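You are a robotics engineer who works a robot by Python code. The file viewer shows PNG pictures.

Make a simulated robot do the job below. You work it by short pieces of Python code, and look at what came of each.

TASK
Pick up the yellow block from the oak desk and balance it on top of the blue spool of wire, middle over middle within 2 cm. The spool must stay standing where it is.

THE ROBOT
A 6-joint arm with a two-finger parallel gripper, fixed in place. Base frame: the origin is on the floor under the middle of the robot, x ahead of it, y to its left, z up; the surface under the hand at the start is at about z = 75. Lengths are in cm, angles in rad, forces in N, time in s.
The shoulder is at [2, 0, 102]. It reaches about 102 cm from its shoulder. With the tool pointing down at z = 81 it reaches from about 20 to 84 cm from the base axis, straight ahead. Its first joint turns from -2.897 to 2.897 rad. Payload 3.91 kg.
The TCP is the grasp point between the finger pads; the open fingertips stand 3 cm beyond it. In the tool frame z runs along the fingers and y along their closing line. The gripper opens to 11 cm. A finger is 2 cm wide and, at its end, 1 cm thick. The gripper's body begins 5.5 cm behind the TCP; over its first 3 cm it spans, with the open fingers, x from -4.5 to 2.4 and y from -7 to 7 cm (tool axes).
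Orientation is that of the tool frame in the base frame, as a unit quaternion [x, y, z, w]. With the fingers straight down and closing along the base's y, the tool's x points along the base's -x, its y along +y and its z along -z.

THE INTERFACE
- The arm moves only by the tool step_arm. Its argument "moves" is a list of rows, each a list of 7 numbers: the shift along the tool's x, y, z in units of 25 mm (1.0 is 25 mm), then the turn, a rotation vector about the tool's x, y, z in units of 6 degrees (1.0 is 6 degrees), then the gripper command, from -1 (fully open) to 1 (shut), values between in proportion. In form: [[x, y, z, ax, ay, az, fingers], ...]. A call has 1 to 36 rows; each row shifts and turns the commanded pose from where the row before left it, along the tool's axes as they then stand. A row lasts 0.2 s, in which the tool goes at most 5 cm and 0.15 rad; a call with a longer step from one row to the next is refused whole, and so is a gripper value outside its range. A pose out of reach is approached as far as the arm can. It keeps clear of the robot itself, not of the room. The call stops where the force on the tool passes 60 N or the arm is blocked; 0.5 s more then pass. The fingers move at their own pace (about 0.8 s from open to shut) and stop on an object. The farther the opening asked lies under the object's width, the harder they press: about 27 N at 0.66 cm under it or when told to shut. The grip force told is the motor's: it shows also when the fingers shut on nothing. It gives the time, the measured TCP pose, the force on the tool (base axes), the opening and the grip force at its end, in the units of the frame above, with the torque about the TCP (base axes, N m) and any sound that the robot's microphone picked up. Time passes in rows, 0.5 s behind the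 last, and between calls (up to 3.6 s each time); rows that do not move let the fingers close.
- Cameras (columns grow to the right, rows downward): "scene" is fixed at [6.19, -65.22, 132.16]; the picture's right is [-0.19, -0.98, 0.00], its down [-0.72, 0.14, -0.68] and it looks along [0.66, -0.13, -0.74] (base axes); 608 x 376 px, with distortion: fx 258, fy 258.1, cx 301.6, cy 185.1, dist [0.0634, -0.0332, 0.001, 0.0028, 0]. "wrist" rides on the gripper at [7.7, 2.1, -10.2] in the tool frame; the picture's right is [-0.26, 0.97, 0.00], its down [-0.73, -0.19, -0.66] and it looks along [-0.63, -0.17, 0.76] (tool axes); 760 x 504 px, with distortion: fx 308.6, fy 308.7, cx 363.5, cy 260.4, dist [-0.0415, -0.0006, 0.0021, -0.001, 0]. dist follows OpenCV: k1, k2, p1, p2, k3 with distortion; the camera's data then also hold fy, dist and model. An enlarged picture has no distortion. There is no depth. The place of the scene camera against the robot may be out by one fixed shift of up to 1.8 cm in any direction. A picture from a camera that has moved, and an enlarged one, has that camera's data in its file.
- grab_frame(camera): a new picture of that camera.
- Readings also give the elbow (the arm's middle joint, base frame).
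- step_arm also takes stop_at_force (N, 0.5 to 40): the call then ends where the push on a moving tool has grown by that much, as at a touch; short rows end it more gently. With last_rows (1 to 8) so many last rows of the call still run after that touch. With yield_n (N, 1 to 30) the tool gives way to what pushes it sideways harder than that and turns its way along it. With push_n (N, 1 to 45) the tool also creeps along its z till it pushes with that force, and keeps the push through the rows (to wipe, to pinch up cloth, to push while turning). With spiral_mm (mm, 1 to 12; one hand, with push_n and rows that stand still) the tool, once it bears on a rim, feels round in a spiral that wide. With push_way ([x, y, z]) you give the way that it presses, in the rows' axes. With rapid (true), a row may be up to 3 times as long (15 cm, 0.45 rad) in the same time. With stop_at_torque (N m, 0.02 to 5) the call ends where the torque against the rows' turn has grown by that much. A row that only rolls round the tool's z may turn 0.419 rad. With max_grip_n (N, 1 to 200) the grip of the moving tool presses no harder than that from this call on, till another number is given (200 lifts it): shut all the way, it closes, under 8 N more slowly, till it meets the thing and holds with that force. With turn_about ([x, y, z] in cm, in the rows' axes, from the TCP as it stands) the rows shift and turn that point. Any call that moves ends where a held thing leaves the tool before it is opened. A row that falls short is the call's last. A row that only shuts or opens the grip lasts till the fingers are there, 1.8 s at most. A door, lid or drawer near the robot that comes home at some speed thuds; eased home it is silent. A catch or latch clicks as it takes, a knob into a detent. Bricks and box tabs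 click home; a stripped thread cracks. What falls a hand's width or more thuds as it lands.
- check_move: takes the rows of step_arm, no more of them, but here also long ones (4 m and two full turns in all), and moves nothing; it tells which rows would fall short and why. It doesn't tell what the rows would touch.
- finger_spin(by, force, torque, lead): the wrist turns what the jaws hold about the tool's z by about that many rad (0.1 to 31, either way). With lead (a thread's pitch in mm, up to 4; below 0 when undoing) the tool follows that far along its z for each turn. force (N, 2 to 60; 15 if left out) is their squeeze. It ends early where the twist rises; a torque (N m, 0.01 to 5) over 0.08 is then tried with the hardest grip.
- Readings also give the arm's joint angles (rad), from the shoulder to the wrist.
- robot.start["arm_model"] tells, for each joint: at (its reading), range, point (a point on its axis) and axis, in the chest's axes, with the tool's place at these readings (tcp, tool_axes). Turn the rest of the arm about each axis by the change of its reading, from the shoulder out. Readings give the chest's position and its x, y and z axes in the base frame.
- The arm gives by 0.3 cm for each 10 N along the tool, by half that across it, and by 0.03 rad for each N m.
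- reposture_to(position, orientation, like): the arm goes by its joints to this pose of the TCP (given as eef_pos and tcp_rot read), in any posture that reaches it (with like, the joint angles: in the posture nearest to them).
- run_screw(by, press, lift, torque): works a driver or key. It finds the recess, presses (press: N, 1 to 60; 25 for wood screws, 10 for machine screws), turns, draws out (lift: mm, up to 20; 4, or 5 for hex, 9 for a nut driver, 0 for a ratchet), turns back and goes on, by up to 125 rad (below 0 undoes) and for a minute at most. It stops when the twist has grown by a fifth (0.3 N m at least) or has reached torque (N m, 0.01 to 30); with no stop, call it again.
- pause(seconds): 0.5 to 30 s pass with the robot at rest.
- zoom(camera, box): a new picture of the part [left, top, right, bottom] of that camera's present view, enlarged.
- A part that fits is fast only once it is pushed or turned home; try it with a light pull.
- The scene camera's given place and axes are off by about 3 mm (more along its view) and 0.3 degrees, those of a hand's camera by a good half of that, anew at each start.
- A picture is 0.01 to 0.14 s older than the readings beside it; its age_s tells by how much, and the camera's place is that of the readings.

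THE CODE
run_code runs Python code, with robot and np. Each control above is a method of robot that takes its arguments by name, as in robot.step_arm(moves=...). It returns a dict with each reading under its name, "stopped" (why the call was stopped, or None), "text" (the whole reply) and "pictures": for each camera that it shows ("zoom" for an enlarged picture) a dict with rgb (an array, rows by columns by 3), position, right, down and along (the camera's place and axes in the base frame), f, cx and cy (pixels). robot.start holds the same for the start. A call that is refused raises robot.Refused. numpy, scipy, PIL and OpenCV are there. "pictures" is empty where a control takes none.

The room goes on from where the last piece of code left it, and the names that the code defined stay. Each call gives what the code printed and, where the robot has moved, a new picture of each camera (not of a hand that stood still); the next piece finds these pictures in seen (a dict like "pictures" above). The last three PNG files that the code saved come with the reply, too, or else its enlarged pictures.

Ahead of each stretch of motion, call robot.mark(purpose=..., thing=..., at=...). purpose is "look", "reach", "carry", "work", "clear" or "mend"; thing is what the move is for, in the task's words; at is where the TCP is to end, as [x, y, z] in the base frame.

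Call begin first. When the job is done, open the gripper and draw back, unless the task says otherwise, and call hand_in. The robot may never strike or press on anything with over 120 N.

Request:
begin()

```text
The code runs in /workdir/runs/start0.
time: 0.0
eef_pos: [21.36, -44.9, 104.44]
tcp_rot: [0.0, 1.0, 0.0, 0.0]
contact_force: [0.9, -0.2, -0.1]
moment: [0.02, 0.0, 0.01]
opening: 11.0
grip_force: 0.2
joint angles: [1.164, 0.374, 0.0, 1.567, 0.0, 1.201, -1.164]
elbow: [6.89, -11.67, 142.28]
chest position: [-0.05, 0.01, 102.07]
chest axes: [[1.0, 0.0, 0.0], [0.0, 1.0, 0.0], [0.0, 0.0, 1.0]]
at 0 s; pictures: scene, wrist
```

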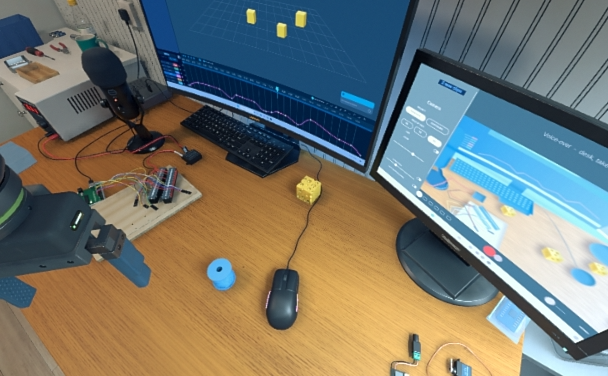

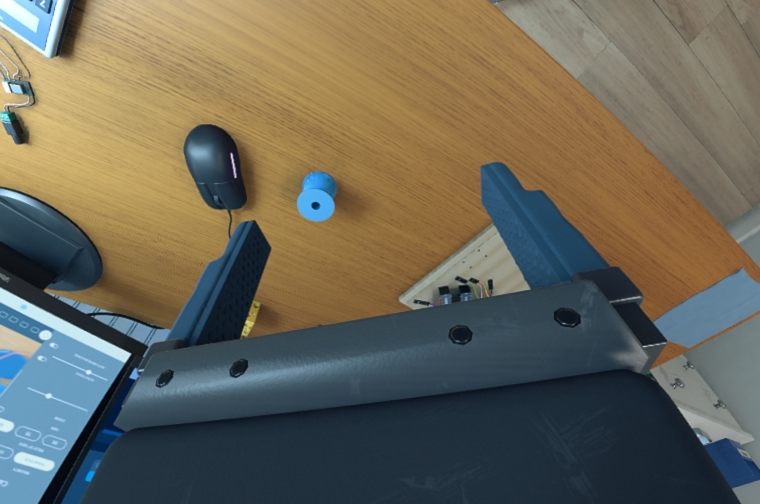

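```python
from PIL import Image
s=robot.start
print(s.keys())
for k,v in s['pictures'].items():
    print(k,{a:b for a,b in v.items() if a!='rgb'})
print(s['arm_model'])
z1=robot.zoom(camera='scene',box=[278,160,338,220])
z2=robot.zoom(camera='scene',box=[190,243,254,307])
z3=robot.zoom(camera='wrist',box=[277,156,357,236])
for i,z in enumerate([z1,z2,z3]):
    p=z['pictures']['zoom'];print({a:b for a,b in p.items() if a!='rgb'},p['rgb'].shape)
    Image.fromarray(p['rgb']).save(f'z{i}.png')
```

```text
dict_keys(['stopped', 'text', 'time', 'eef_pos', 'tcp_rot', 'contact_force', 'moment', 'opening', 'grip_force', 'joint angles', 'elbow', 'chest position', 'chest axes', 'pictures', 'arm_model'])
scene {'position': array([  6.19, -65.22, 132.16]), 'right': array([-0.1882, -0.9821,  0.    ]), 'down': array([-0.7243,  0.1388, -0.6754]), 'along': array([ 0.6633, -0.1271, -0.7375]), 'f': 258.0, 'cx': 301.6, 'cy': 185.1, 'fy': 258.1, 'dist': array([ 0.0634, -0.0332,  0.001 ,  0.0028,  0.    ]), 'model': 'radial', 'age_s': 0.032}
wrist {'position': array([ 13.57, -42.68, 114.69]), 'right': array([2.585e-01, 9.660e-01, 7.000e-04]), 'down': array([ 0.7297, -0.1957,  0.6552]), 'along': array([ 0.633 , -0.1688, -0.7555]), 'f': 308.6, 'cx': 363.5, 'cy': 260.4, 'fy': 308.7, 'dist': array([-0.0415, -0.0006,  0.0021, -0.001 ,  0.    ]), 'model': 'radial', 'age_s': 0.021}
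{'at': [1.16361, 0.37367, 0.0, 1.56748, 0.0, 1.20044, -1.16344], 'range': [[-2.86234, 2.86234], [-1.46608, 2.05949], [0.0, 0.0], [0.03491, 2.6529], [-2.86234, 2.86234], [-2.00713, 2.00713], [-3.00197, 3.00197]], 'point': [[2.0, 0.0, -17.0], [2.0, 0.0, 0.0], [3.82, -4.22, 11.73], [6.97, -11.52, 40.2], [11.26, -21.48, 32.77], [21.31, -44.76, 22.92], [21.31, -44.76, 15.92]], 'axis': [[0.0, 0.0, -1.0], [0.9182, 0.3961, 0.0], [0.0, 0.0, 0.0], [0.9182, 0.3961, 0.0], [0.3692, -0.856, -0.3619], [0.9182, 0.3961, 0.0], [0.0, -0.0001, -1.0]], 'slides': [False, False, False, False, False, False, False], 'tcp': [21.3, -44.76, 2.42], 'tool_axes': [[-1.0, 0.0001, 0.0], [0.0001, 1.0, -0.0001], [0.0, -0.0001, -1.0]]}
{'position': array([  6.19, -65.22, 132.16]), 'right': array([-0.1882, -0.9821,  0.    ]), 'down': array([-0.7243,  0.1388, -0.6754]), 'along': array([ 0.6633, -0.1271, -0.7375]), 'f': 1625.4, 'cx': 263.8, 'cy': 158.0, 'age_s': 0.032} (378, 608, 3)
{'position': array([  6.19, -65.22, 132.16]), 'right': array([-0.1882, -0.9821,  0.    ]), 'down': array([-0.7243,  0.1388, -0.6754]), 'along': array([ 0.6633, -0.1271, -0.7375]), 'f': 1548.6, 'cx': 777.1, 'cy': -343.5, 'age_s': 0.032} (378, 608, 3)
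{'position': array([ 13.57, -42.68, 114.69]), 'right': array([2.585e-01, 9.660e-01, 7.000e-04]), 'down': array([ 0.7297, -0.1957,  0.6552]), 'along': array([ 0.633 , -0.1688, -0.7555]), 'f': 1919.9, 'cx': 671.4, 'cy': 656.1, 'age_s': 0.021} (505, 760, 3)
at 0 s; pictures: z0.png, z1.png, z2.png
```

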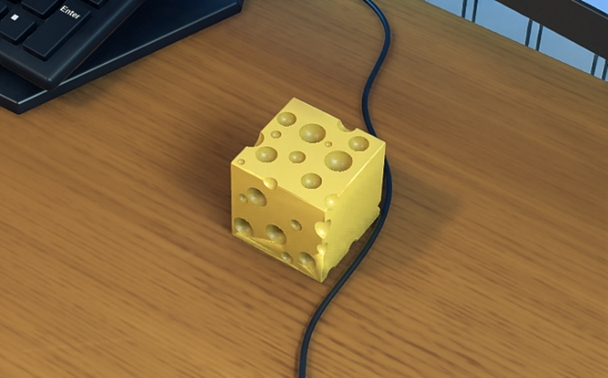

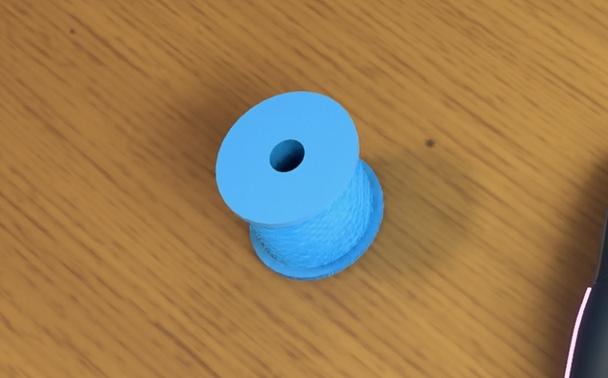

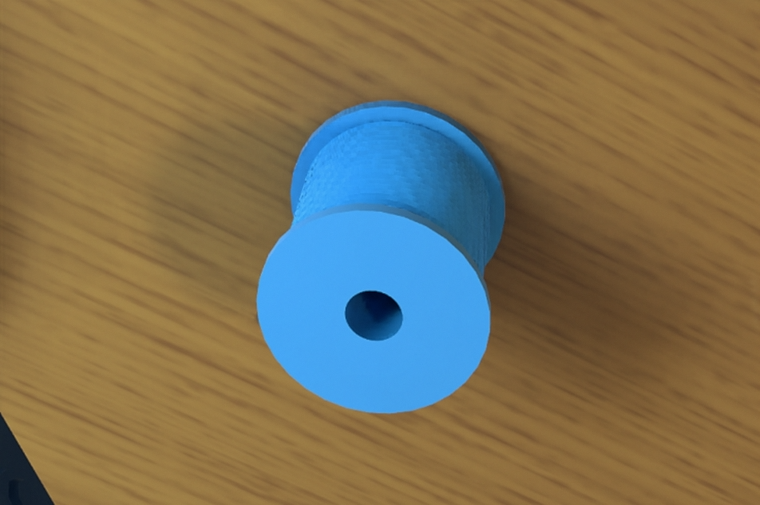

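```python
import cv2
from scipy.spatial.transform import Rotation as R
from scipy.optimize import least_squares
def ray(p,u,v):
    if 'dist' in p:
        K=np.array([[p['f'],0,p['cx']],[0,p['fy'],p['cy']],[0,0,1]])
        x,y=cv2.undistortPoints(np.array([[[u,v]]],float),K,np.array(p['dist']))[0,0]
    else: x,y=(u-p['cx'])/p['f'],(v-p['cy'])/p['f']
    d=x*np.array(p['right'])+y*np.array(p['down'])+np.array(p['along'])
    return np.array(p['position']),d/np.linalg.norm(d)
def onz(p,u,v,z):
    o,d=ray(p,u,v);return o+d*(z-o[2])/d[2]
def proj(p,X):
    X=np.atleast_2d(X)-p['position']
    c=np.stack([X@p['right'],X@p['down'],X@p['along']],1)
    if 'dist' in p:
        K=np.array([[p['f'],0,p['cx']],[0,p['fy'],p['cy']],[0,0,1]])
        return cv2.projectPoints(c,np.zeros(3),np.zeros(3),K,np.array(p['dist']))[0][:,0]
    return np.stack([c[:,0]/c[:,2]*p['f']+p['cx'],c[:,1]/c[:,2]*p['f']+p['cy']],1)
def tri(rs):
    A=sum(np.eye(3)-np.outer(d,d) for o,d in rs);b=sum((np.eye(3)-np.outer(d,d))@o for o,d in rs)
    X=np.linalg.solve(A,b);return X,[np.linalg.norm(np.cross(X-o,d)) for o,d in rs]
P1,P2,P3=[z['pictures']['zoom'] for z in (z1,z2,z3)]
print('spool top',tri([ray(P2,287,155.5),ray(P3,374,315.5)]))
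for zt in (79,80,81):
    print(zt,onz(P2,287,155.5,zt),onz(P3,374,315.5,zt), np.linalg.norm(onz(P3,257,300,zt)-onz(P3,490,323,zt)))
print('bottom',onz(P2,317,215,75),onz(P3,398,198,75))
for z in (75,):
    print([onz(P1,*q,z) for q in [(232,233),(322,282),(381,212)]])
for z in (79,79.5,80,80.5):
    print(z,[onz(P1,*q,z).round(2) for q in [(231,163),(326,211),(385,142),(294,97)]])
S=s['pictures']['scene'];W=s['pictures']['wrist']
Image.fromarray(S['rgb']).resize((1824,1128),Image.LANCZOS).save('s.png')
```

```text
spool top (array([ 31.34430641, -53.3188935 ,  82.15289291]), [np.float64(0.4208277239370501), np.float64(0.420827723937048)])
79 [ 33.43270249 -52.50568998  79.        ] [ 32.54413293 -54.2943808   79.        ] 4.934934132591767
80 [ 32.9202363 -52.7448606  80.       ] [ 32.01249569 -53.96895685  80.        ] 4.796661951796253
81 [ 32.40777011 -52.98403121  81.        ] [ 31.48085846 -53.64353289  81.        ] 4.6583897710007465
bottom [ 32.87397435 -52.70837443  75.        ] [ 31.94003654 -53.9814218   75.        ]
[array([ 53.30332631, -72.76641977,  75.        ]), array([ 49.75082356, -76.20803732,  75.        ]), array([ 53.25052419, -79.75962229,  75.        ])]
79 [array([ 53.98, -72.9 ,  79.  ]), array([ 50.46, -76.43,  79.  ]), array([ 53.93, -79.89,  79.  ]), array([ 57.47, -76.46,  79.  ])]
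79.5 [array([ 53.53, -72.83,  79.5 ]), array([ 50.04, -76.32,  79.5 ]), array([ 53.49, -79.75,  79.5 ]), array([ 56.99, -76.35,  79.5 ])]
80 [array([ 53.08, -72.76,  80.  ]), array([ 49.63, -76.22,  80.  ]), array([ 53.04, -79.61,  80.  ]), array([ 56.51, -76.25,  80.  ])]
80.5 [array([ 52.63, -72.68,  80.5 ]), array([ 49.21, -76.11,  80.5 ]), array([ 52.59, -79.48,  80.5 ]), array([ 56.02, -76.14,  80.5 ])]
at 0 s; pictures: s.png
```

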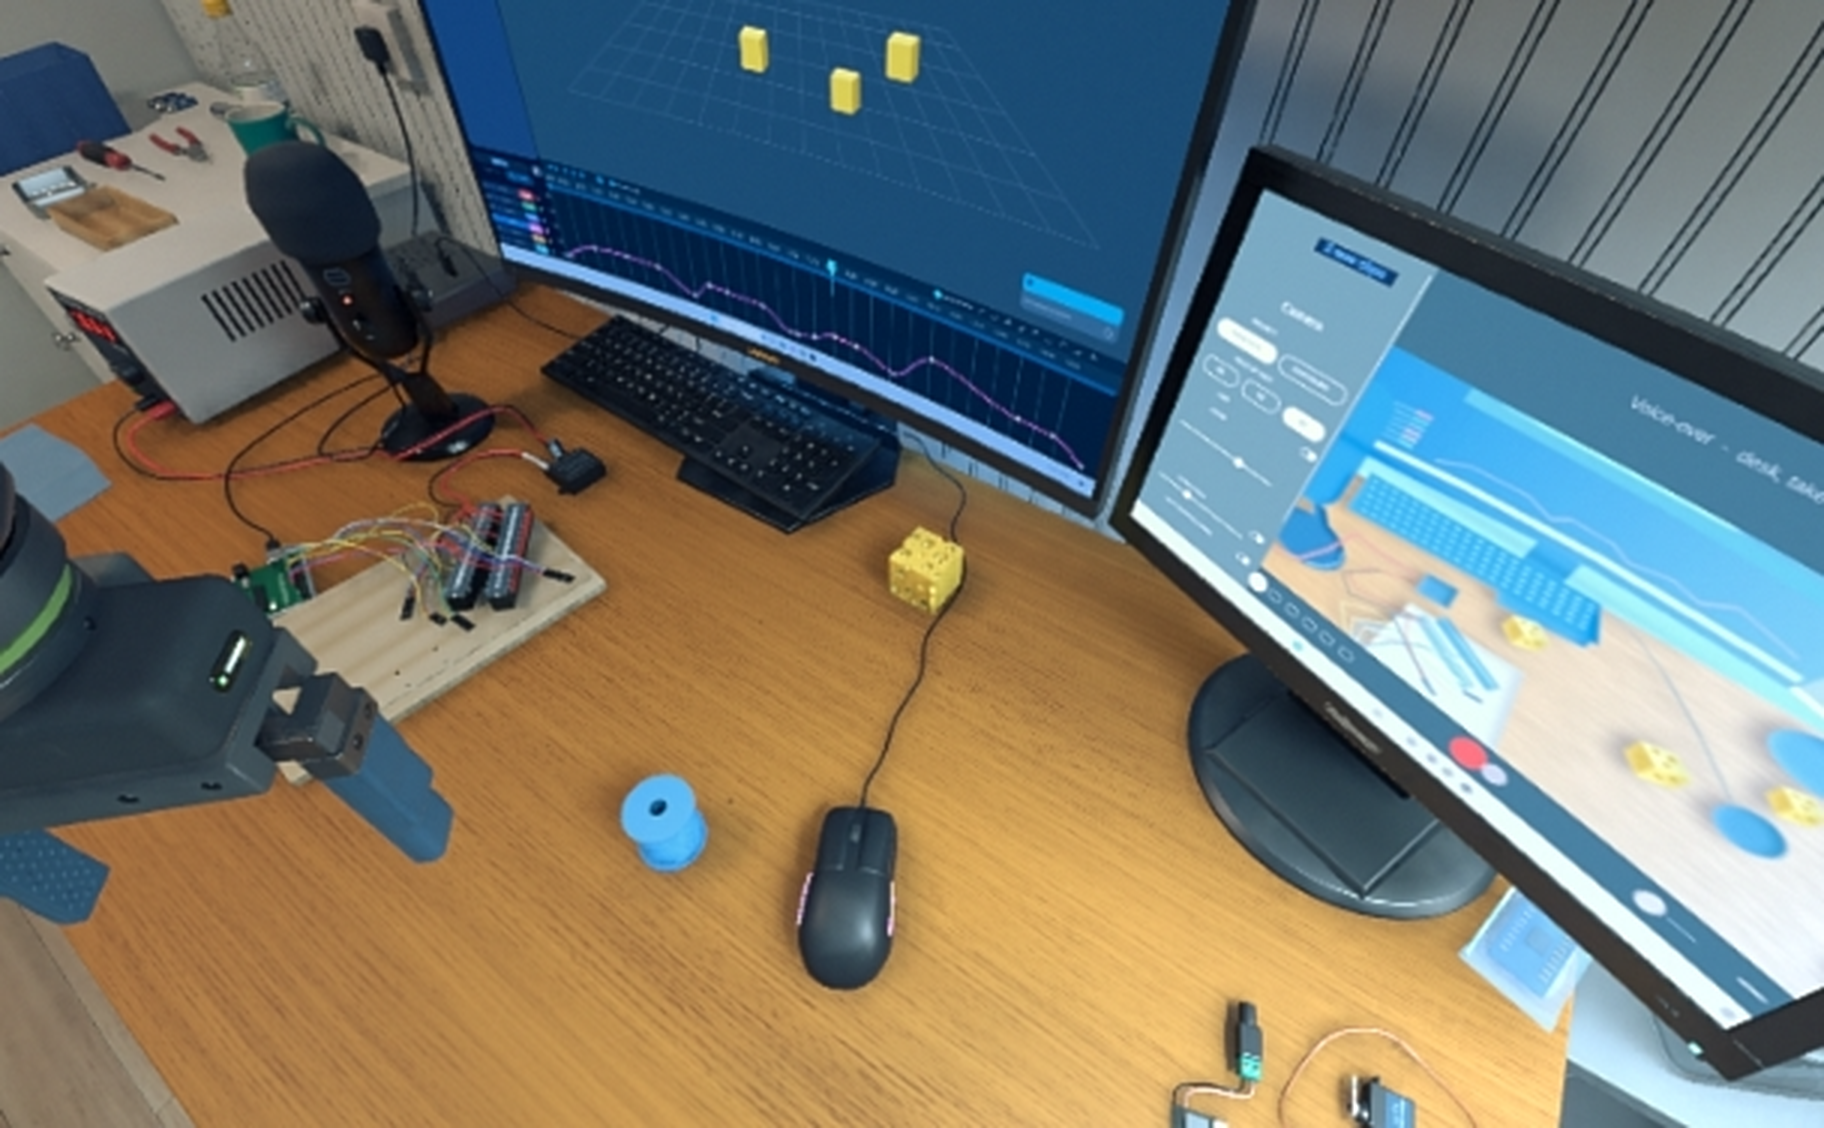

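```python
print('right monitor corner',tri([ray(S,1113/3,524/3),ray(W,147,345)]))
for z in (82,85,88,92): print('main mon corner',onz(S,1098/3,517/3,z).round(1))
print('mouse',onz(W,215,165,77),'board corner',onz(W,400,299,76.5),onz(S,605/3,582/3,76.5))
print('block seen in wrist',proj(W,np.array([[53.3,-72.77,75],[52.4,-74,75]])))
zb=robot.zoom(camera='wrist',box=[215,285,295,350]);PB=zb['pictures']['zoom']
def orient(yaw,tilt):
    r=np.array([np.cos(yaw),np.sin(yaw),0]);up=np.array([0,0,1.])
    z=np.sin(tilt)*r-np.cos(tilt)*up;y=np.cross(up,r);x=np.cross(y,z)
    return R.from_matrix(np.stack([x,y,z],1))
def rows_from(p0,R0,poses,grip):
    rows=[];p=np.array(p0,float);Rc=R0
    for i,(q,Rq) in enumerate(poses):
        g=grip[i] if hasattr(grip,'__len__') else grip
        rows.append([*(Rc.inv().apply(q-p)/2.5),*((Rc.inv()*Rq).as_rotvec()/np.radians(6)),g])
        p=np.array(q,float);Rc=Rq
    return [[float(a) for a in r] for r in rows]
def path(p0,R0,p1,R1,n,ctrl=()):
    from math import comb
    pts=[np.array(a,float) for a in (p0,*ctrl,p1)];m=len(pts)-1
    rv=(R0.inv()*R1).as_rotvec();out=[]
    for i in range(1,n+1):
        t=i/n;t=t*t*(3-2*t)
        out.append((sum(comb(m,k)*t**k*(1-t)**(m-k)*pts[k] for k in range(m+1)),R0*R.from_rotvec(rv*t)))
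    return out
p0=np.array(s['eef_pos']);R0=R.from_quat(s['tcp_rot'])
for tl in (15,20,25,30,35,40):
    Rg=orient(np.radians(-45),np.radians(tl))
    g=np.array([52.4,-77.5,77.5])-Rg.apply([0,0,1])*1.9
    print(tl,g.round(1),robot.check_move(moves=rows_from(p0,R0,path(p0,R0,g,Rg,20),-1))['text'])
```

```text
right monitor corner (array([ 48.95899182, -91.84514145,  84.15631337]), [np.float64(0.47559491423028016), np.float64(0.4755949142302787)])
main mon corner [ 52.7 -92.1  82. ]
main mon corner [ 49.9 -90.5  85. ]
main mon corner [ 47.1 -88.9  88. ]
main mon corner [ 43.4 -86.8  92. ]
mouse [ 24.44729235 -65.35470613  77.        ] board corner [ 56.37824397 -47.1536697   76.5       ] [ 58.23136065 -46.48933887  76.5       ]
block seen in wrist [[267.34565362 305.80613444]
 [259.52320616 303.92629747]]
15 [ 52.1 -77.2  79.3] would fall short: row 16, 17, 18, 19 (row 16: joint 3 at its end (1 is at the shoulder); short by 1.0 cm and 0.017 rad; no clear posture reaches the last pose from here)
20 [ 51.9 -77.   79.3] would fall short: row 17, 18, 19 (row 17: joint 3 at its end (1 is at the shoulder); short by 1.1 cm and 0.017 rad; no clear posture reaches the last pose from here)
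25 [ 51.8 -76.9  79.2] would fall short: row 18, 19 (row 18: joint 3 at its end (1 is at the shoulder); short by 0.4 cm and 0.0 rad; no clear posture reaches the last pose from here; it does with the tool turned by [-0.367, -0.367, 0.0] rad about the base axes)
30 [ 51.7 -76.8  79.1] every row is in reach
35 [ 51.6 -76.7  79.1] every row is in reach
40 [ 51.5 -76.6  79. ] every row is in reach
at 0 s; pictures: scene, wrist, 005_zoom.png
```

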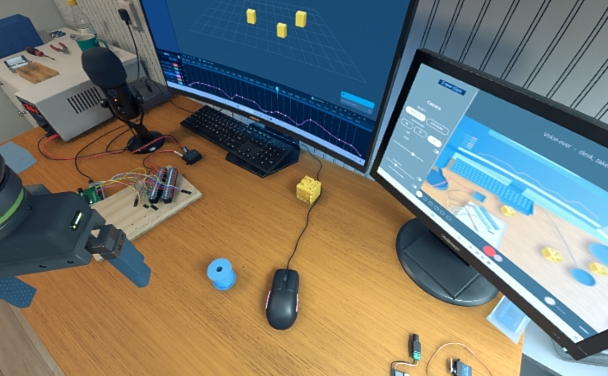

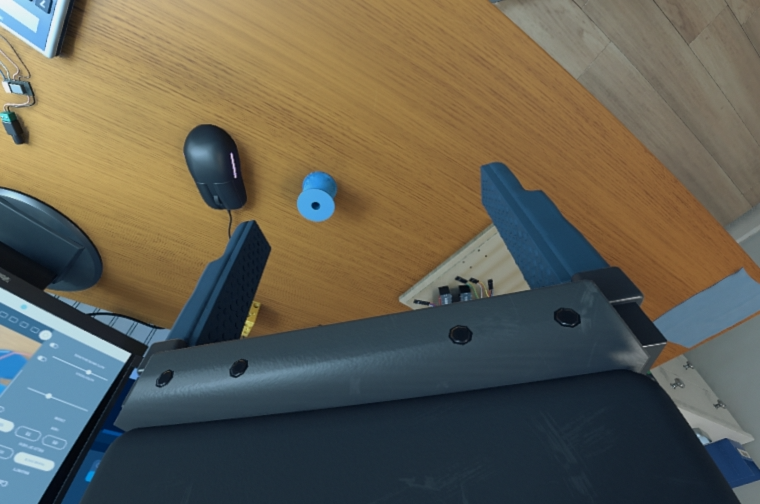

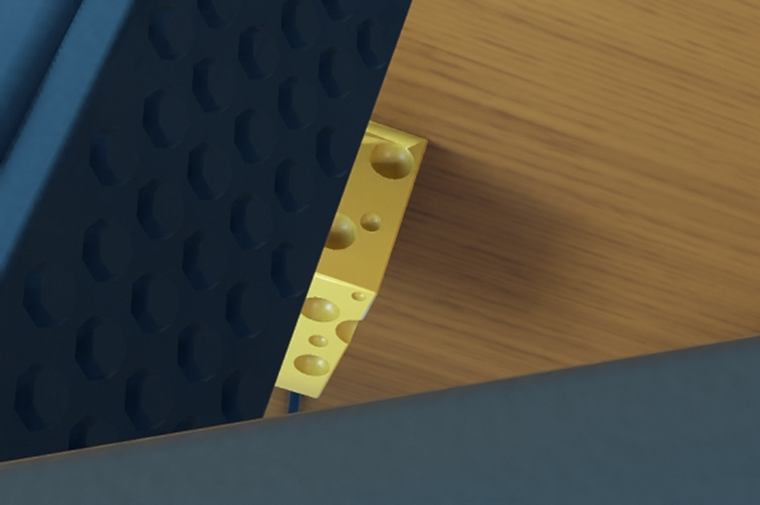

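```python
print(onz(PB,428,141,75),onz(PB,376,292,79.85),onz(PB,318,398,79.85))
print(tri([ray(PB,428,141),ray(P1,232,233)]),tri([ray(PB,376,292),ray(P1,231,163)]),tri([ray(PB,318,398),ray(P1,294,97)]))
print('right mon bottom right',onz(S,1730/3,1075/3,84.5))
Rg=orient(np.radians(-45),np.radians(33))
gz=Rg.apply([0,0,1])
g=np.array([52.0,-77.3,77.5])-gz*1.9
pre=g-gz*11
print(pre)
poses=path(p0,R0,pre,Rg,16,ctrl=[pre-gz*12])
rows=rows_from(p0,R0,poses,-1)
print(np.round(rows,2));print(robot.check_move(moves=rows)['text'])
def wcam(p,Rt):
    Rrel=R0.inv()
    c=dict(W);c['position']=p+Rt.apply(Rrel.apply(W['position']-p0))
    for k in('right','down','along'):c[k]=Rt.apply(Rrel.apply(W[k]))
    return c
for q,Rq in poses:
    c=wcam(q,Rq);print(q.round(1),c['position'].round(1),proj(c,np.array([[32,-54,80.5],[52,-77.3,79.9]])).round().tolist())
```

```text
[ 52.29479163 -73.65657872  75.        ] [ 52.12997401 -73.58138496  79.85      ] [ 55.58204156 -77.01259386  79.85      ]
(array([ 51.45656834, -72.61281561,  76.51583523]), [np.float64(0.46868744028129244), np.float64(0.46868744028130804)]) (array([ 51.46081565, -72.65476531,  81.09077386]), [np.float64(0.4864501380130283), np.float64(0.48645013801301706)]) (array([ 54.908763  , -76.07780232,  80.9970833 ]), [np.float64(0.4702211172331653), np.float64(0.47022111723317334)])
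right mon bottom right [   6.06381509 -107.77441155   84.5       ]
[ 47.03197838 -72.33197838  88.31885033]
[[-0.19 -0.2   0.05  0.02 -0.06  0.08 -1.  ]
 [-0.53 -0.56  0.16  0.07 -0.17  0.23 -1.  ]
 [-0.81 -0.82  0.28  0.11 -0.26  0.36 -1.  ]
 [-1.03 -0.97  0.41  0.14 -0.33  0.47 -1.  ]
 [-1.17 -1.02  0.55  0.16 -0.39  0.55 -1.  ]
 [-1.24 -0.96  0.69  0.18 -0.44  0.62 -1.  ]
 [-1.22 -0.84  0.82  0.19 -0.47  0.66 -1.  ]
 [-1.12 -0.68  0.91  0.2  -0.49  0.68 -1.  ]
 [-0.97 -0.51  0.96  0.2  -0.49  0.68 -1.  ]
 [-0.77 -0.34  0.96  0.19 -0.47  0.66 -1.  ]
 [-0.56 -0.21  0.9   0.18 -0.44  0.62 -1.  ]
 [-0.36 -0.11  0.8   0.16 -0.39  0.55 -1.  ]
 [-0.2  -0.05  0.66  0.14 -0.33  0.47 -1.  ]
 [-0.08 -0.02  0.5   0.11 -0.26  0.36 -1.  ]
 [-0.02 -0.    0.31  0.07 -0.17  0.23 -1.  ]
 [-0.   -0.    0.11  0.02 -0.06  0.08 -1.  ]]
every row is in reach
[ 21.8 -45.4 104.3] [ 14.  -43.1 114.5] [[318.0, 203.0], [239.0, 323.0]]
[ 23.1 -46.8 103.9] [ 15.2 -44.3 114. ] [[328.0, 190.0], [248.0, 317.0]]
[ 25.1 -49.  103.3] [ 17.  -46.  113.1] [[341.0, 168.0], [261.0, 306.0]]
[ 27.5 -51.6 102.4] [ 19.2 -48.1 111.9] [[358.0, 136.0], [276.0, 292.0]]
[ 30.2 -54.5 101.4] [ 21.8 -50.3 110.5] [[376.0, 92.0], [292.0, 276.0]]
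[ 33.  -57.5 100.2] [ 24.5 -52.6 108.8] [[395.0, 33.0], [308.0, 259.0]]
[ 35.8 -60.4  98.8] [ 27.2 -54.8 106.9] [[413.0, -50.0], [323.0, 240.0]]
[ 38.3 -63.2  97.4] [ 29.7 -56.7 104.9] [[427.0, -164.0], [335.0, 221.0]]
[ 40.6 -65.6  95.8] [ 32.1 -58.4 102.7] [[426.0, -277.0], [345.0, 204.0]]
[ 42.5 -67.6  94.3] [ 34.2 -59.7 100.6] [[293.0, 1159.0], [353.0, 188.0]]
[ 44.  -69.2  92.8] [ 36.  -60.7  98.6] [[-1409082.0, 174406762.0], [358.0, 177.0]]
[ 45.2 -70.4  91.4] [ 37.5 -61.4  96.7] [[-4.0, -5270.0], [361.0, 169.0]]
[ 46.  -71.3  90.1] [ 38.6 -61.8  95.1] [[417.0, 682.0], [364.0, 166.0]]
[ 46.6 -71.9  89.2] [ 39.4 -62.   93.8] [[477.0, 816.0], [365.0, 165.0]]
[ 46.9 -72.2  88.5] [ 39.9 -62.2  93. ] [[498.0, 782.0], [366.0, 166.0]]
[ 47.  -72.3  88.3] [ 40.  -62.2  92.7] [[504.0, 765.0], [366.0, 166.0]]
at 0 s; pictures: scene, wrist
```

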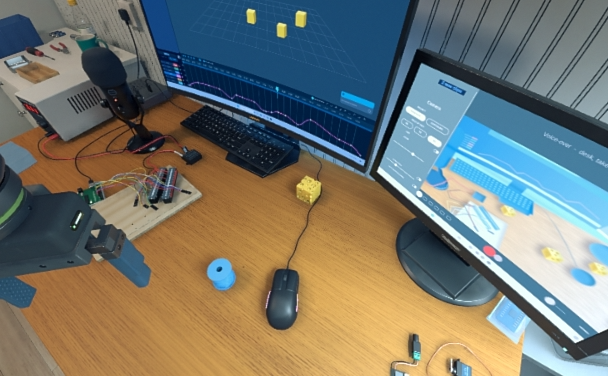

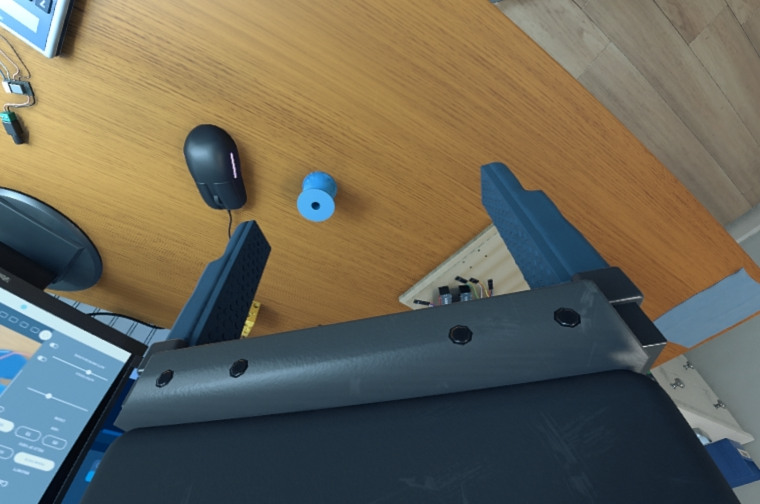

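```python
robot.mark(purpose='reach',thing='yellow block',at=[float(a) for a in pre])
r=robot.step_arm(moves=rows);print(r['text'])
cmd_p,cmd_R=pre.copy(),Rg
W2=robot.grab_frame(camera='wrist')['pictures']['wrist']
PC=robot.zoom(camera='wrist',box=[260,60,470,210])['pictures']['zoom']
Image.fromarray(PC['rgb']).save('pc.png')
```

```text
time: 3.7
eef_pos: [46.99, -72.17, 88.4]
tcp_rot: [0.366, 0.886, -0.11, 0.264]
contact_force: [1.0, -0.5, 0.4]
moment: [0.01, 0.0, 0.02]
opening: 11.0
grip_force: 0.1
joint angles: [1.047, 1.162, 0.0, 0.742, 0.223, 0.686, -0.398]
elbow: [20.69, -32.18, 121.22]
joints allow a turn about the tool's z of: [3.316, -2.618]
chest position: [-0.05, 0.01, 102.07]
chest axes: [[1.0, 0.0, 0.0], [0.0, 1.0, 0.0], [0.0, 0.0, 1.0]]
at 4 s; pictures: scene, wrist, pc.png
```

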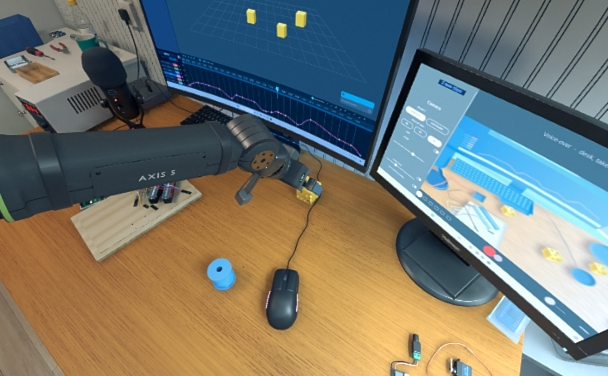

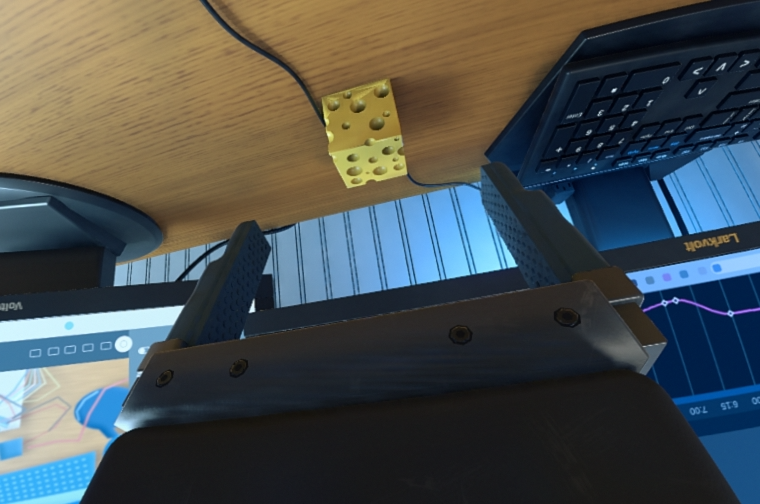

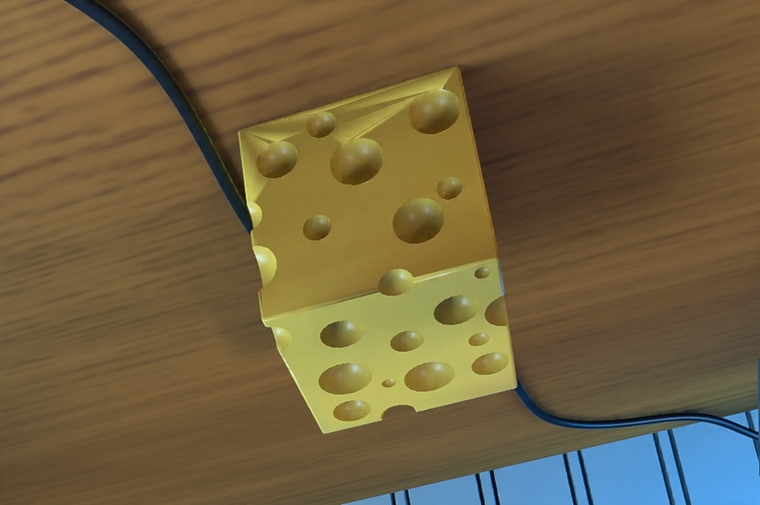

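```python
def corner(x,a,b,c):
    cx,cy,z0,yaw,L,H=x[:6];r_=np.array([np.cos(yaw),np.sin(yaw),0]);y_=np.array([-np.sin(yaw),np.cos(yaw),0])
    return np.array([cx,cy,z0+c*H])+a*L/2*r_+b*L/2*y_
obs=[(PC,(-1,1,0),(460,66)),(PC,(-1,-1,0),(238,130)),(PC,(-1,1,1),(499,258)),(PC,(-1,-1,1),(262,321)),(PC,(1,1,1),(517,388)),(PC,(1,-1,1),(324,434)),
(PB,(-1,1,0),(428,141)),(PB,(-1,1,1),(376,292)),(PB,(1,1,1),(318,398)),
(P1,(-1,1,0),(232,233)),(P1,(-1,-1,0),(322,282)),(P1,(-1,1,1),(231,163)),(P1,(-1,-1,1),(326,211)),(P1,(1,-1,1),(385,142)),(P1,(1,1,1),(294,97))]
def res(x):
    o=[]
    for p,c,uv in obs:
        X=corner(x,*c)-(x[6:9] if p is P1 else 0)
        o+=list((proj(p,X)[0]-uv)/p['f']*np.linalg.norm(X-p['position']))
    o+=list((proj(P2,x[9:12]-x[6:9])[0]-(287,155.5))/P2['f']*58)
    o+=list((proj(P3,x[9:12])[0]-(374,315.5))/P3['f']*40)
    return np.array(o)
f=least_squares(res,[52,-77,75,-.785,4.9,4.9,0,0,0,32,-54,80.5]);print(f.x.round(2),np.degrees(f.x[3]),f.fun.round(2))
cube=f.x
# spool: top and bottom rims in the wrist zoom
top=[(257,300),(268,256),(290,230),(350,210),(400,216),(450,244),(480,282),(490,323),(478,367),(440,402),(385,413),(330,401),(285,370),(264,333)]
bot=[(291,188),(299,155),(320,126),(350,107),(388,100),(430,107),(468,130),(495,165),(506,205)]
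def res2(x):
    return [np.linalg.norm(onz(P3,*q,x[2])[:2]-x[:2])-x[3] for q in top]+[np.linalg.norm(onz(P3,*q,cube[2])[:2]-x[:2])-x[3] for q in bot]
f2=least_squares(res2,[32,-54,80.5,2.4]);print(f2.x.round(2),np.round(f2.fun,2))
```

```text
[ 5.232e+01 -7.718e+01  7.498e+01 -7.900e-01  4.890e+00  4.800e+00
 -8.700e-01 -9.500e-01 -8.000e-02  3.177e+01 -5.382e+01  8.047e+01] -45.19780078870151 [-0.02 -0.03 -0.    0.01  0.   -0.04 -0.01 -0.06  0.02 -0.05 -0.01 -0.04
 -0.04  0.02 -0.01  0.09 -0.05  0.08  0.03  0.04  0.01 -0.03 -0.    0.
 -0.03  0.01  0.02 -0.02 -0.04  0.    0.    0.    0.    0.  ]
[ 32.02 -53.99  79.98   2.41] [-0.02  0.02  0.05  0.01 -0.01 -0.03 -0.02 -0.    0.02  0.04  0.   -0.02
 -0.01 -0.05  0.02 -0.   -0.01  0.01  0.01  0.01 -0.01 -0.02  0.01]
at 4 s; pictures: none, as the robot has not moved
```

```python
cc=np.array([cube[0],cube[1],cube[2]+cube[5]/2])
g=cc-gz*1.85
print(g)
poses=path(cmd_p,cmd_R,g,Rg,9)
gr=list(np.linspace(-1,-0.45,9))
rows=rows_from(cmd_p,cmd_R,poses,gr)+[[0,0,0,0,0,0,-0.45],[0,0,0,0,0,0,1]]
ck=robot.check_move(moves=rows)['text'];print(ck)
if 'every row' in ck:
    robot.mark(purpose='reach',thing='yellow block',at=[float(a) for a in g])
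    r=robot.step_arm(moves=rows,max_grip_n=20);print(r['text'])
    cmd_p=g.copy()
    PD=robot.zoom(camera='wrist',box=[250,130,500,310])['pictures']['zoom']
    Image.fromarray(PD['rgb']).save('pd.png')
```

```text
[ 51.60934088 -76.46538749  78.93277869]
every row is in reach
time: 7.2
eef_pos: [51.39, -76.28, 78.92]
tcp_rot: [0.366, 0.886, -0.107, 0.264]
contact_force: [0.1, 0.6, 1.8]
mean force: [-0.04, 0.07, 0.43]
moment: [-0.06, 0.01, -0.03]
opening: 4.75
grip_force: 18.1
joint angles: [1.026, 1.504, 0.0, 0.286, 0.188, 0.798, -0.337]
elbow: [23.69, -35.82, 107.69]
joints allow a turn about the tool's z of: [3.316, -2.618]
chest position: [-0.05, 0.01, 102.07]
chest axes: [[1.0, 0.0, 0.0], [0.0, 1.0, 0.0], [0.0, 0.0, 1.0]]
at 7 s; pictures: scene, wrist, pd.png
```

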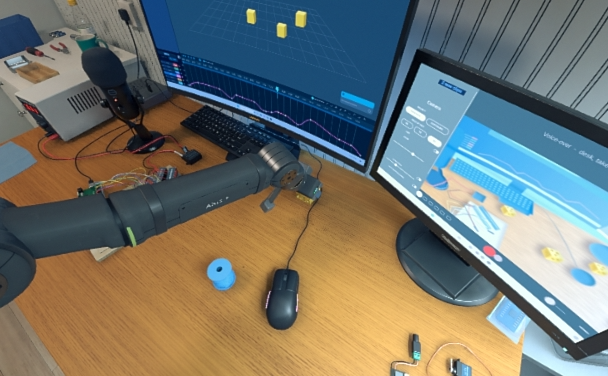

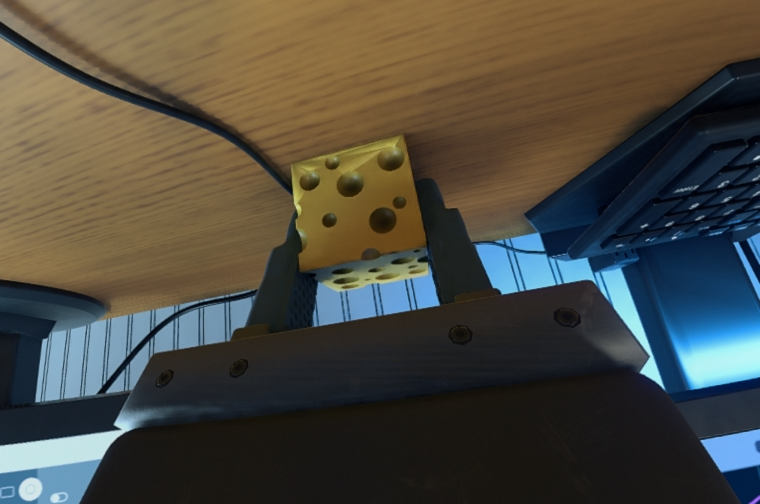

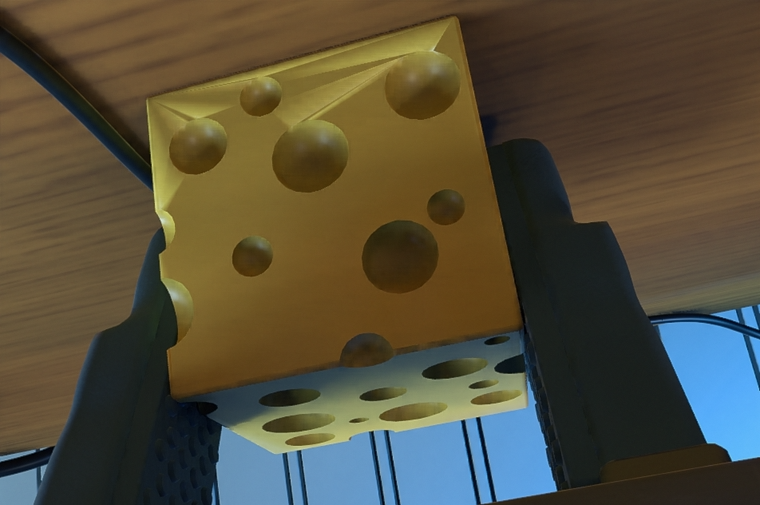

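```python
pg=np.array(r['eef_pos']);Rm=R.from_quat(r['tcp_rot'])
od=[((-1,1,0),(457,15)),((-1,-1,0),(146,98)),((-1,1,1),(523,328)),((-1,-1,1),(171,400)),((1,1,1),(527,407)),((1,-1,1),(275,454))]
f3=least_squares(lambda x:np.concatenate([proj(PD,corner([*x,*cube[4:6]],*c))[0]-uv for c,uv in od]),cube[:4]);print(f3.x,f3.fun.round(1))
off=f3.x[:3]-pg;print('bottom centre from TCP',off)
sp=np.array([31.9,-53.9,80.2])
hov=sp-off+[0,0,3.0]
poses=path(cmd_p,cmd_R,hov,Rg,18,ctrl=[cmd_p+[-1,1,11],hov+[1,-1,6]])
rows=rows_from(cmd_p,cmd_R,poses,1)
print([q.round(1).tolist() for q,_ in poses])
ck=robot.check_move(moves=rows)['text'];print(ck)
if 'every row' in ck:
    robot.mark(purpose='carry',thing='yellow block',at=[float(a) for a in hov])
    r=robot.step_arm(moves=rows);print(r['text'])
    cmd_p=hov.copy()
    PE=robot.zoom(camera='wrist',box=[250,130,500,310])['pictures']['zoom']
    PF=robot.zoom(camera='wrist',box=[220,10,480,190])['pictures']['zoom']
    PG=robot.zoom(camera='scene',box=[160,215,280,305])['pictures']['zoom']
    for n,p in(('pe',PE),('pf',PF),('pg',PG)):Image.fromarray(p['rgb']).save(n+'.png')
```

```text
[ 52.30773751 -77.09008663  75.06938979  -0.78587509] [ 0.4  1.8 -1.6  2.3  1.6 -1.9 -1.1 -1.8  1.7 -0.3 -1.1  0.5]
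bottom centre from TCP [ 0.91773751 -0.81008663 -3.85061021]
[[51.6, -76.4, 79.2], [51.4, -76.3, 80.0], [51.1, -75.9, 81.2], [50.5, -75.2, 82.7], [49.4, -74.0, 84.3], [47.9, -72.3, 85.9], [46.0, -70.1, 87.3], [43.7, -67.5, 88.5], [41.3, -64.8, 89.4], [38.9, -62.0, 89.9], [36.6, -59.5, 90.1], [34.7, -57.3, 89.9], [33.2, -55.6, 89.5], [32.1, -54.4, 88.9], [31.5, -53.6, 88.2], [31.1, -53.3, 87.6], [31.0, -53.1, 87.2], [31.0, -53.1, 87.1]]
every row is in reach
time: 11.0
eef_pos: [30.95, -52.9, 87.12]
tcp_rot: [0.366, 0.887, -0.108, 0.261]
contact_force: [-0.4, -0.4, -0.3]
moment: [0.01, -0.02, 0.02]
opening: 4.75
grip_force: 17.8
joint angles: [1.133, 0.705, 0.0, 1.696, 0.775, 0.267, -1.054]
elbow: [12.74, -22.59, 135.84]
joints allow a turn about the tool's z of: [4.014, -1.92]
chest position: [-0.05, 0.01, 102.07]
chest axes: [[1.0, 0.0, 0.0], [0.0, 1.0, 0.0], [0.0, 0.0, 1.0]]
at 11 s; pictures: scene, wrist, pe.png, pf.png, pg.png
```

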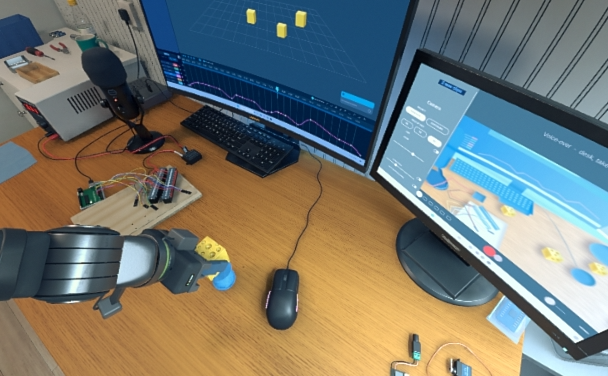

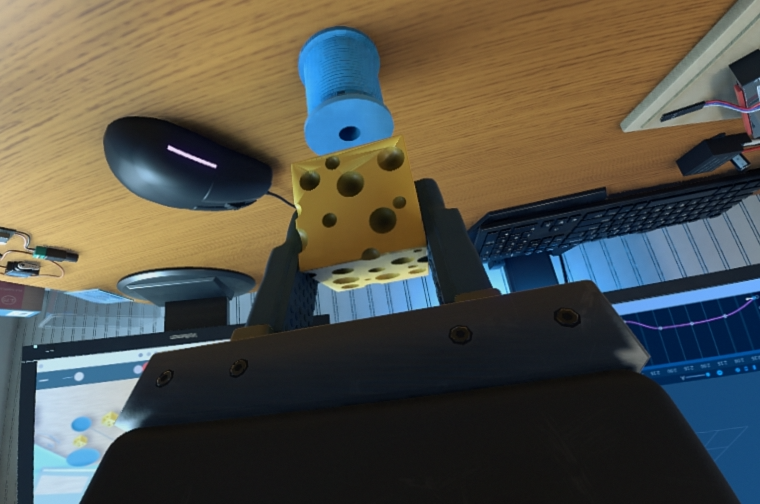

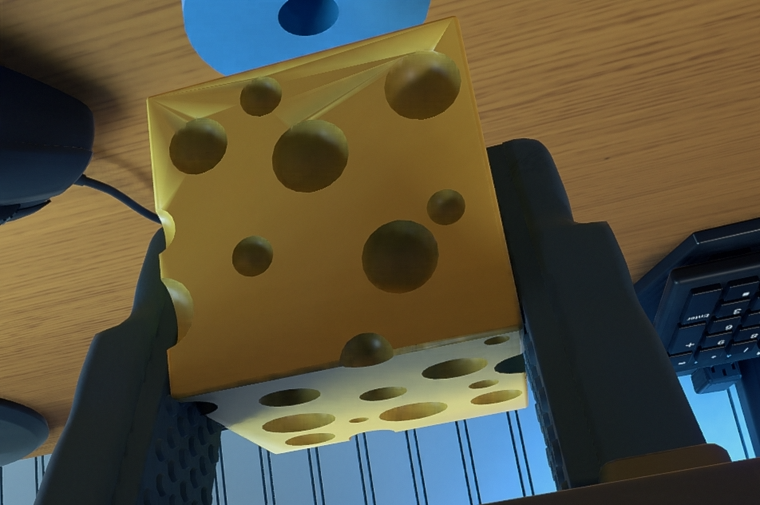

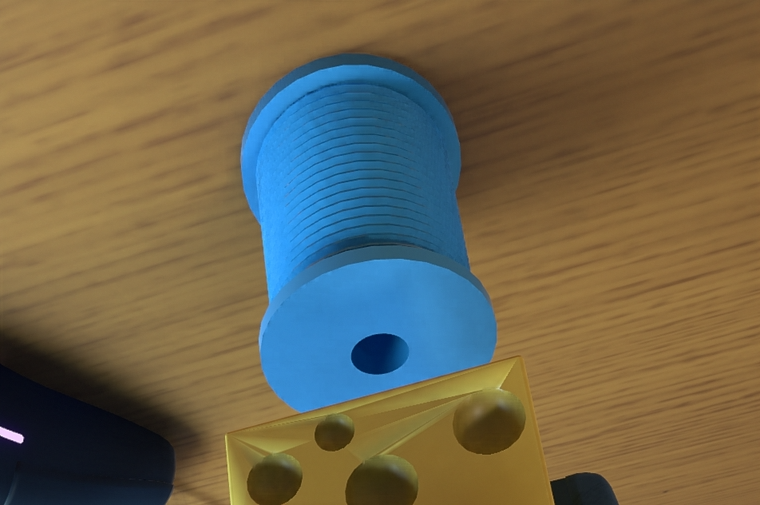

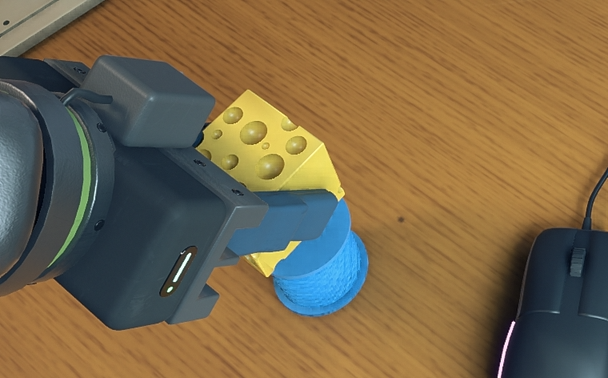

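```python
X,e=tri([ray(PF,380,354),ray(P3,374,315.5)]);print(X,e)
topF=[(259,350),(268,318),(300,285),(350,264),(400,259),(450,270),(485,297),(497,330),(492,358),(268,386),(290,407)]
botF=[(243,142),(262,97),(300,67),(350,53),(400,62),(438,90),(458,130)]
def res3(x):
    return [np.linalg.norm(onz(PF,*q,x[2])[:2]-x[:2])-x[3] for q in topF]+[np.linalg.norm(onz(PF,*q,75)[:2]-x[:2])-x[3] for q in botF]
f4=least_squares(res3,[32,-54,80.5,2.4]);print(f4.x.round(2),np.round(f4.fun,2))
ph=np.array(r['eef_pos']);Rh=R.from_quat(r['tcp_rot'])
bc=ph+(Rh*Rm.inv()).apply(off);print('block bottom',bc,np.degrees((Rh*Rm.inv()).as_rotvec()))
```

```text
[ 31.80577502 -53.87205633  80.31127165] [np.float64(0.03764784194321766), np.float64(0.03764784194322391)]
[ 31.97 -54.16  80.03   2.43] [ 0.    0.02  0.02 -0.01 -0.01 -0.01 -0.01 -0.01 -0.01  0.02 -0.   -0.04
 -0.   -0.02  0.01  0.02  0.02  0.02]
block bottom [ 31.84204793 -53.70802483  83.26292496] [ 0.03654368  0.37666342 -0.02508798]
at 11 s; pictures: none, as the robot has not moved
```

```python
dxy=np.array([31.9,-54.03])-bc[:2]
dz=np.cumsum([.3,.45,.45,.45,.4,.3,.2,.15]+[.1]*10)
poses=[(cmd_p+np.array([*(dxy*min(1,d/2.0)),-d]),Rg) for d in dz]
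rows=rows_from(cmd_p,cmd_R,poses,1)
robot.mark(purpose='carry',thing='yellow block',at=[float(a) for a in ph+[*dxy,-3.15]])
r=robot.step_arm(moves=rows,stop_at_force=3);print(r['stopped'],r['text'])
PE=robot.zoom(camera='wrist',box=[200,40,520,300])['pictures']['zoom']
PG=robot.zoom(camera='scene',box=[160,215,280,305])['pictures']['zoom']
for n,p in(('pe',PE),('pg',PG)):Image.fromarray(p['rgb']).save(n+'.png')
```

```text
stopped in row 15: the force on the tool changed by as much as was asked; the commanded pose now lies on the row's line, as far along as the tool got time: 14.6
eef_pos: [31.0, -53.23, 83.76]
tcp_rot: [0.366, 0.887, -0.108, 0.261]
contact_force: [0.0, 0.4, 0.0]
moment: [-0.02, -0.02, -0.01]
opening: 4.75
grip_force: 18.0
joint angles: [1.136, 0.775, 0.0, 1.686, 0.953, 0.23, -1.241]
elbow: [13.45, -24.7, 134.28]
joints allow a turn about the tool's z of: [4.189, -1.745]
chest position: [-0.05, 0.01, 102.07]
chest axes: [[1.0, 0.0, 0.0], [0.0, 1.0, 0.0], [0.0, 0.0, 1.0]]
stopped in row 15: the force on the tool changed by as much as was asked; the commanded pose now lies on the row's line, as far along as the tool got
at 15 s; pictures: scene, wrist, pe.png, pg.png
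```

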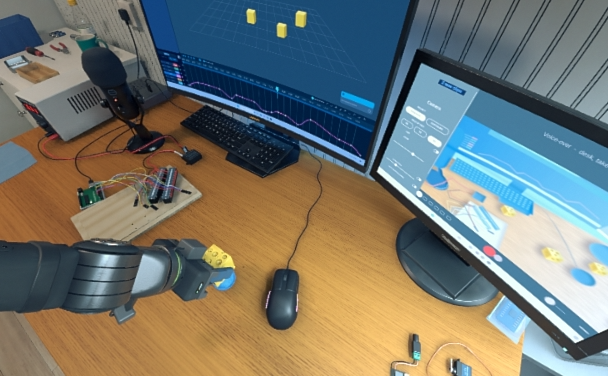

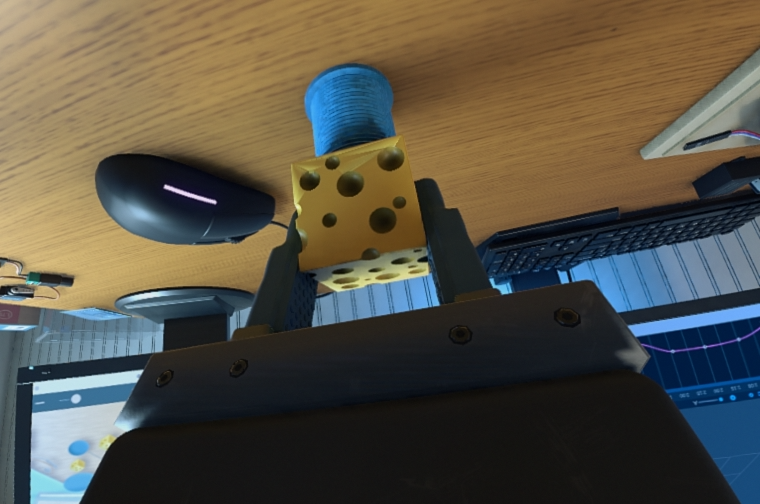

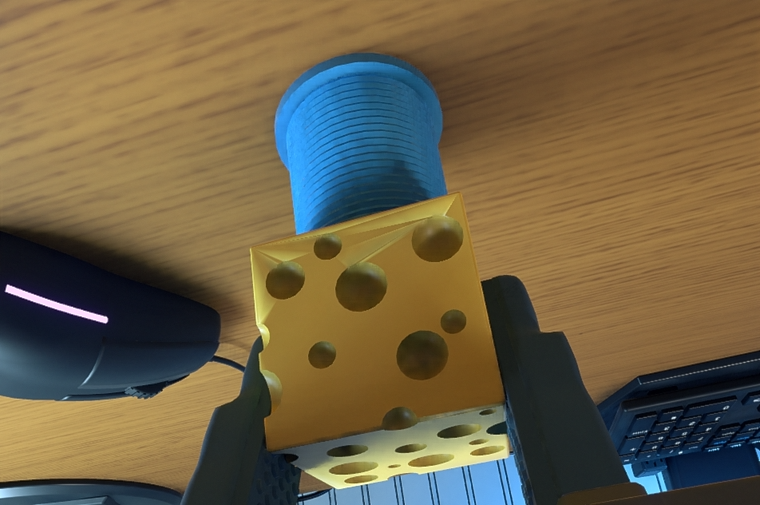

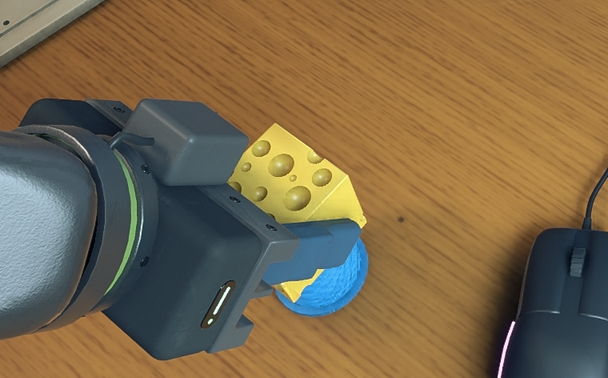

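```python
pc_=np.array(r['eef_pos'])
end=pc_+np.array([-2.5,2.5,13])
poses=path(pc_,Rg,end,Rg,9)
rows=[[0,0,0,0,0,0,-0.5]]+rows_from(pc_,Rg,poses,-1)
ck=robot.check_move(moves=rows)['text'];print(ck)
if 'every row' in ck:
    robot.mark(purpose='clear',thing='yellow block',at=[float(a) for a in end])
    r=robot.step_arm(moves=rows);print(r['text'])
    PE=robot.zoom(camera='wrist',box=[250,0,460,150])['pictures']['zoom']
    PG=robot.zoom(camera='scene',box=[180,230,260,300])['pictures']['zoom']
    for n,p in(('pe',PE),('pg',PG)):Image.fromarray(p['rgb']).save(n+'.png')
```

```text
every row is in reach
time: 17.4
eef_pos: [28.57, -50.66, 96.83]
tcp_rot: [0.367, 0.887, -0.109, 0.26]
contact_force: [-0.1, -0.6, -0.3]
moment: [0.01, 0.04, -0.05]
opening: 11.01
grip_force: 0.1
joint angles: [1.161, 0.478, 0.0, 1.742, 0.497, 0.428, -0.78]
elbow: [8.53, -15.2, 140.72]
joints allow a turn about the tool's z of: [3.665, -2.269]
chest position: [-0.05, 0.01, 102.07]
chest axes: [[1.0, 0.0, 0.0], [0.0, 1.0, 0.0], [0.0, 0.0, 1.0]]
at 17 s; pictures: scene, wrist, pe.png, pg.png
```

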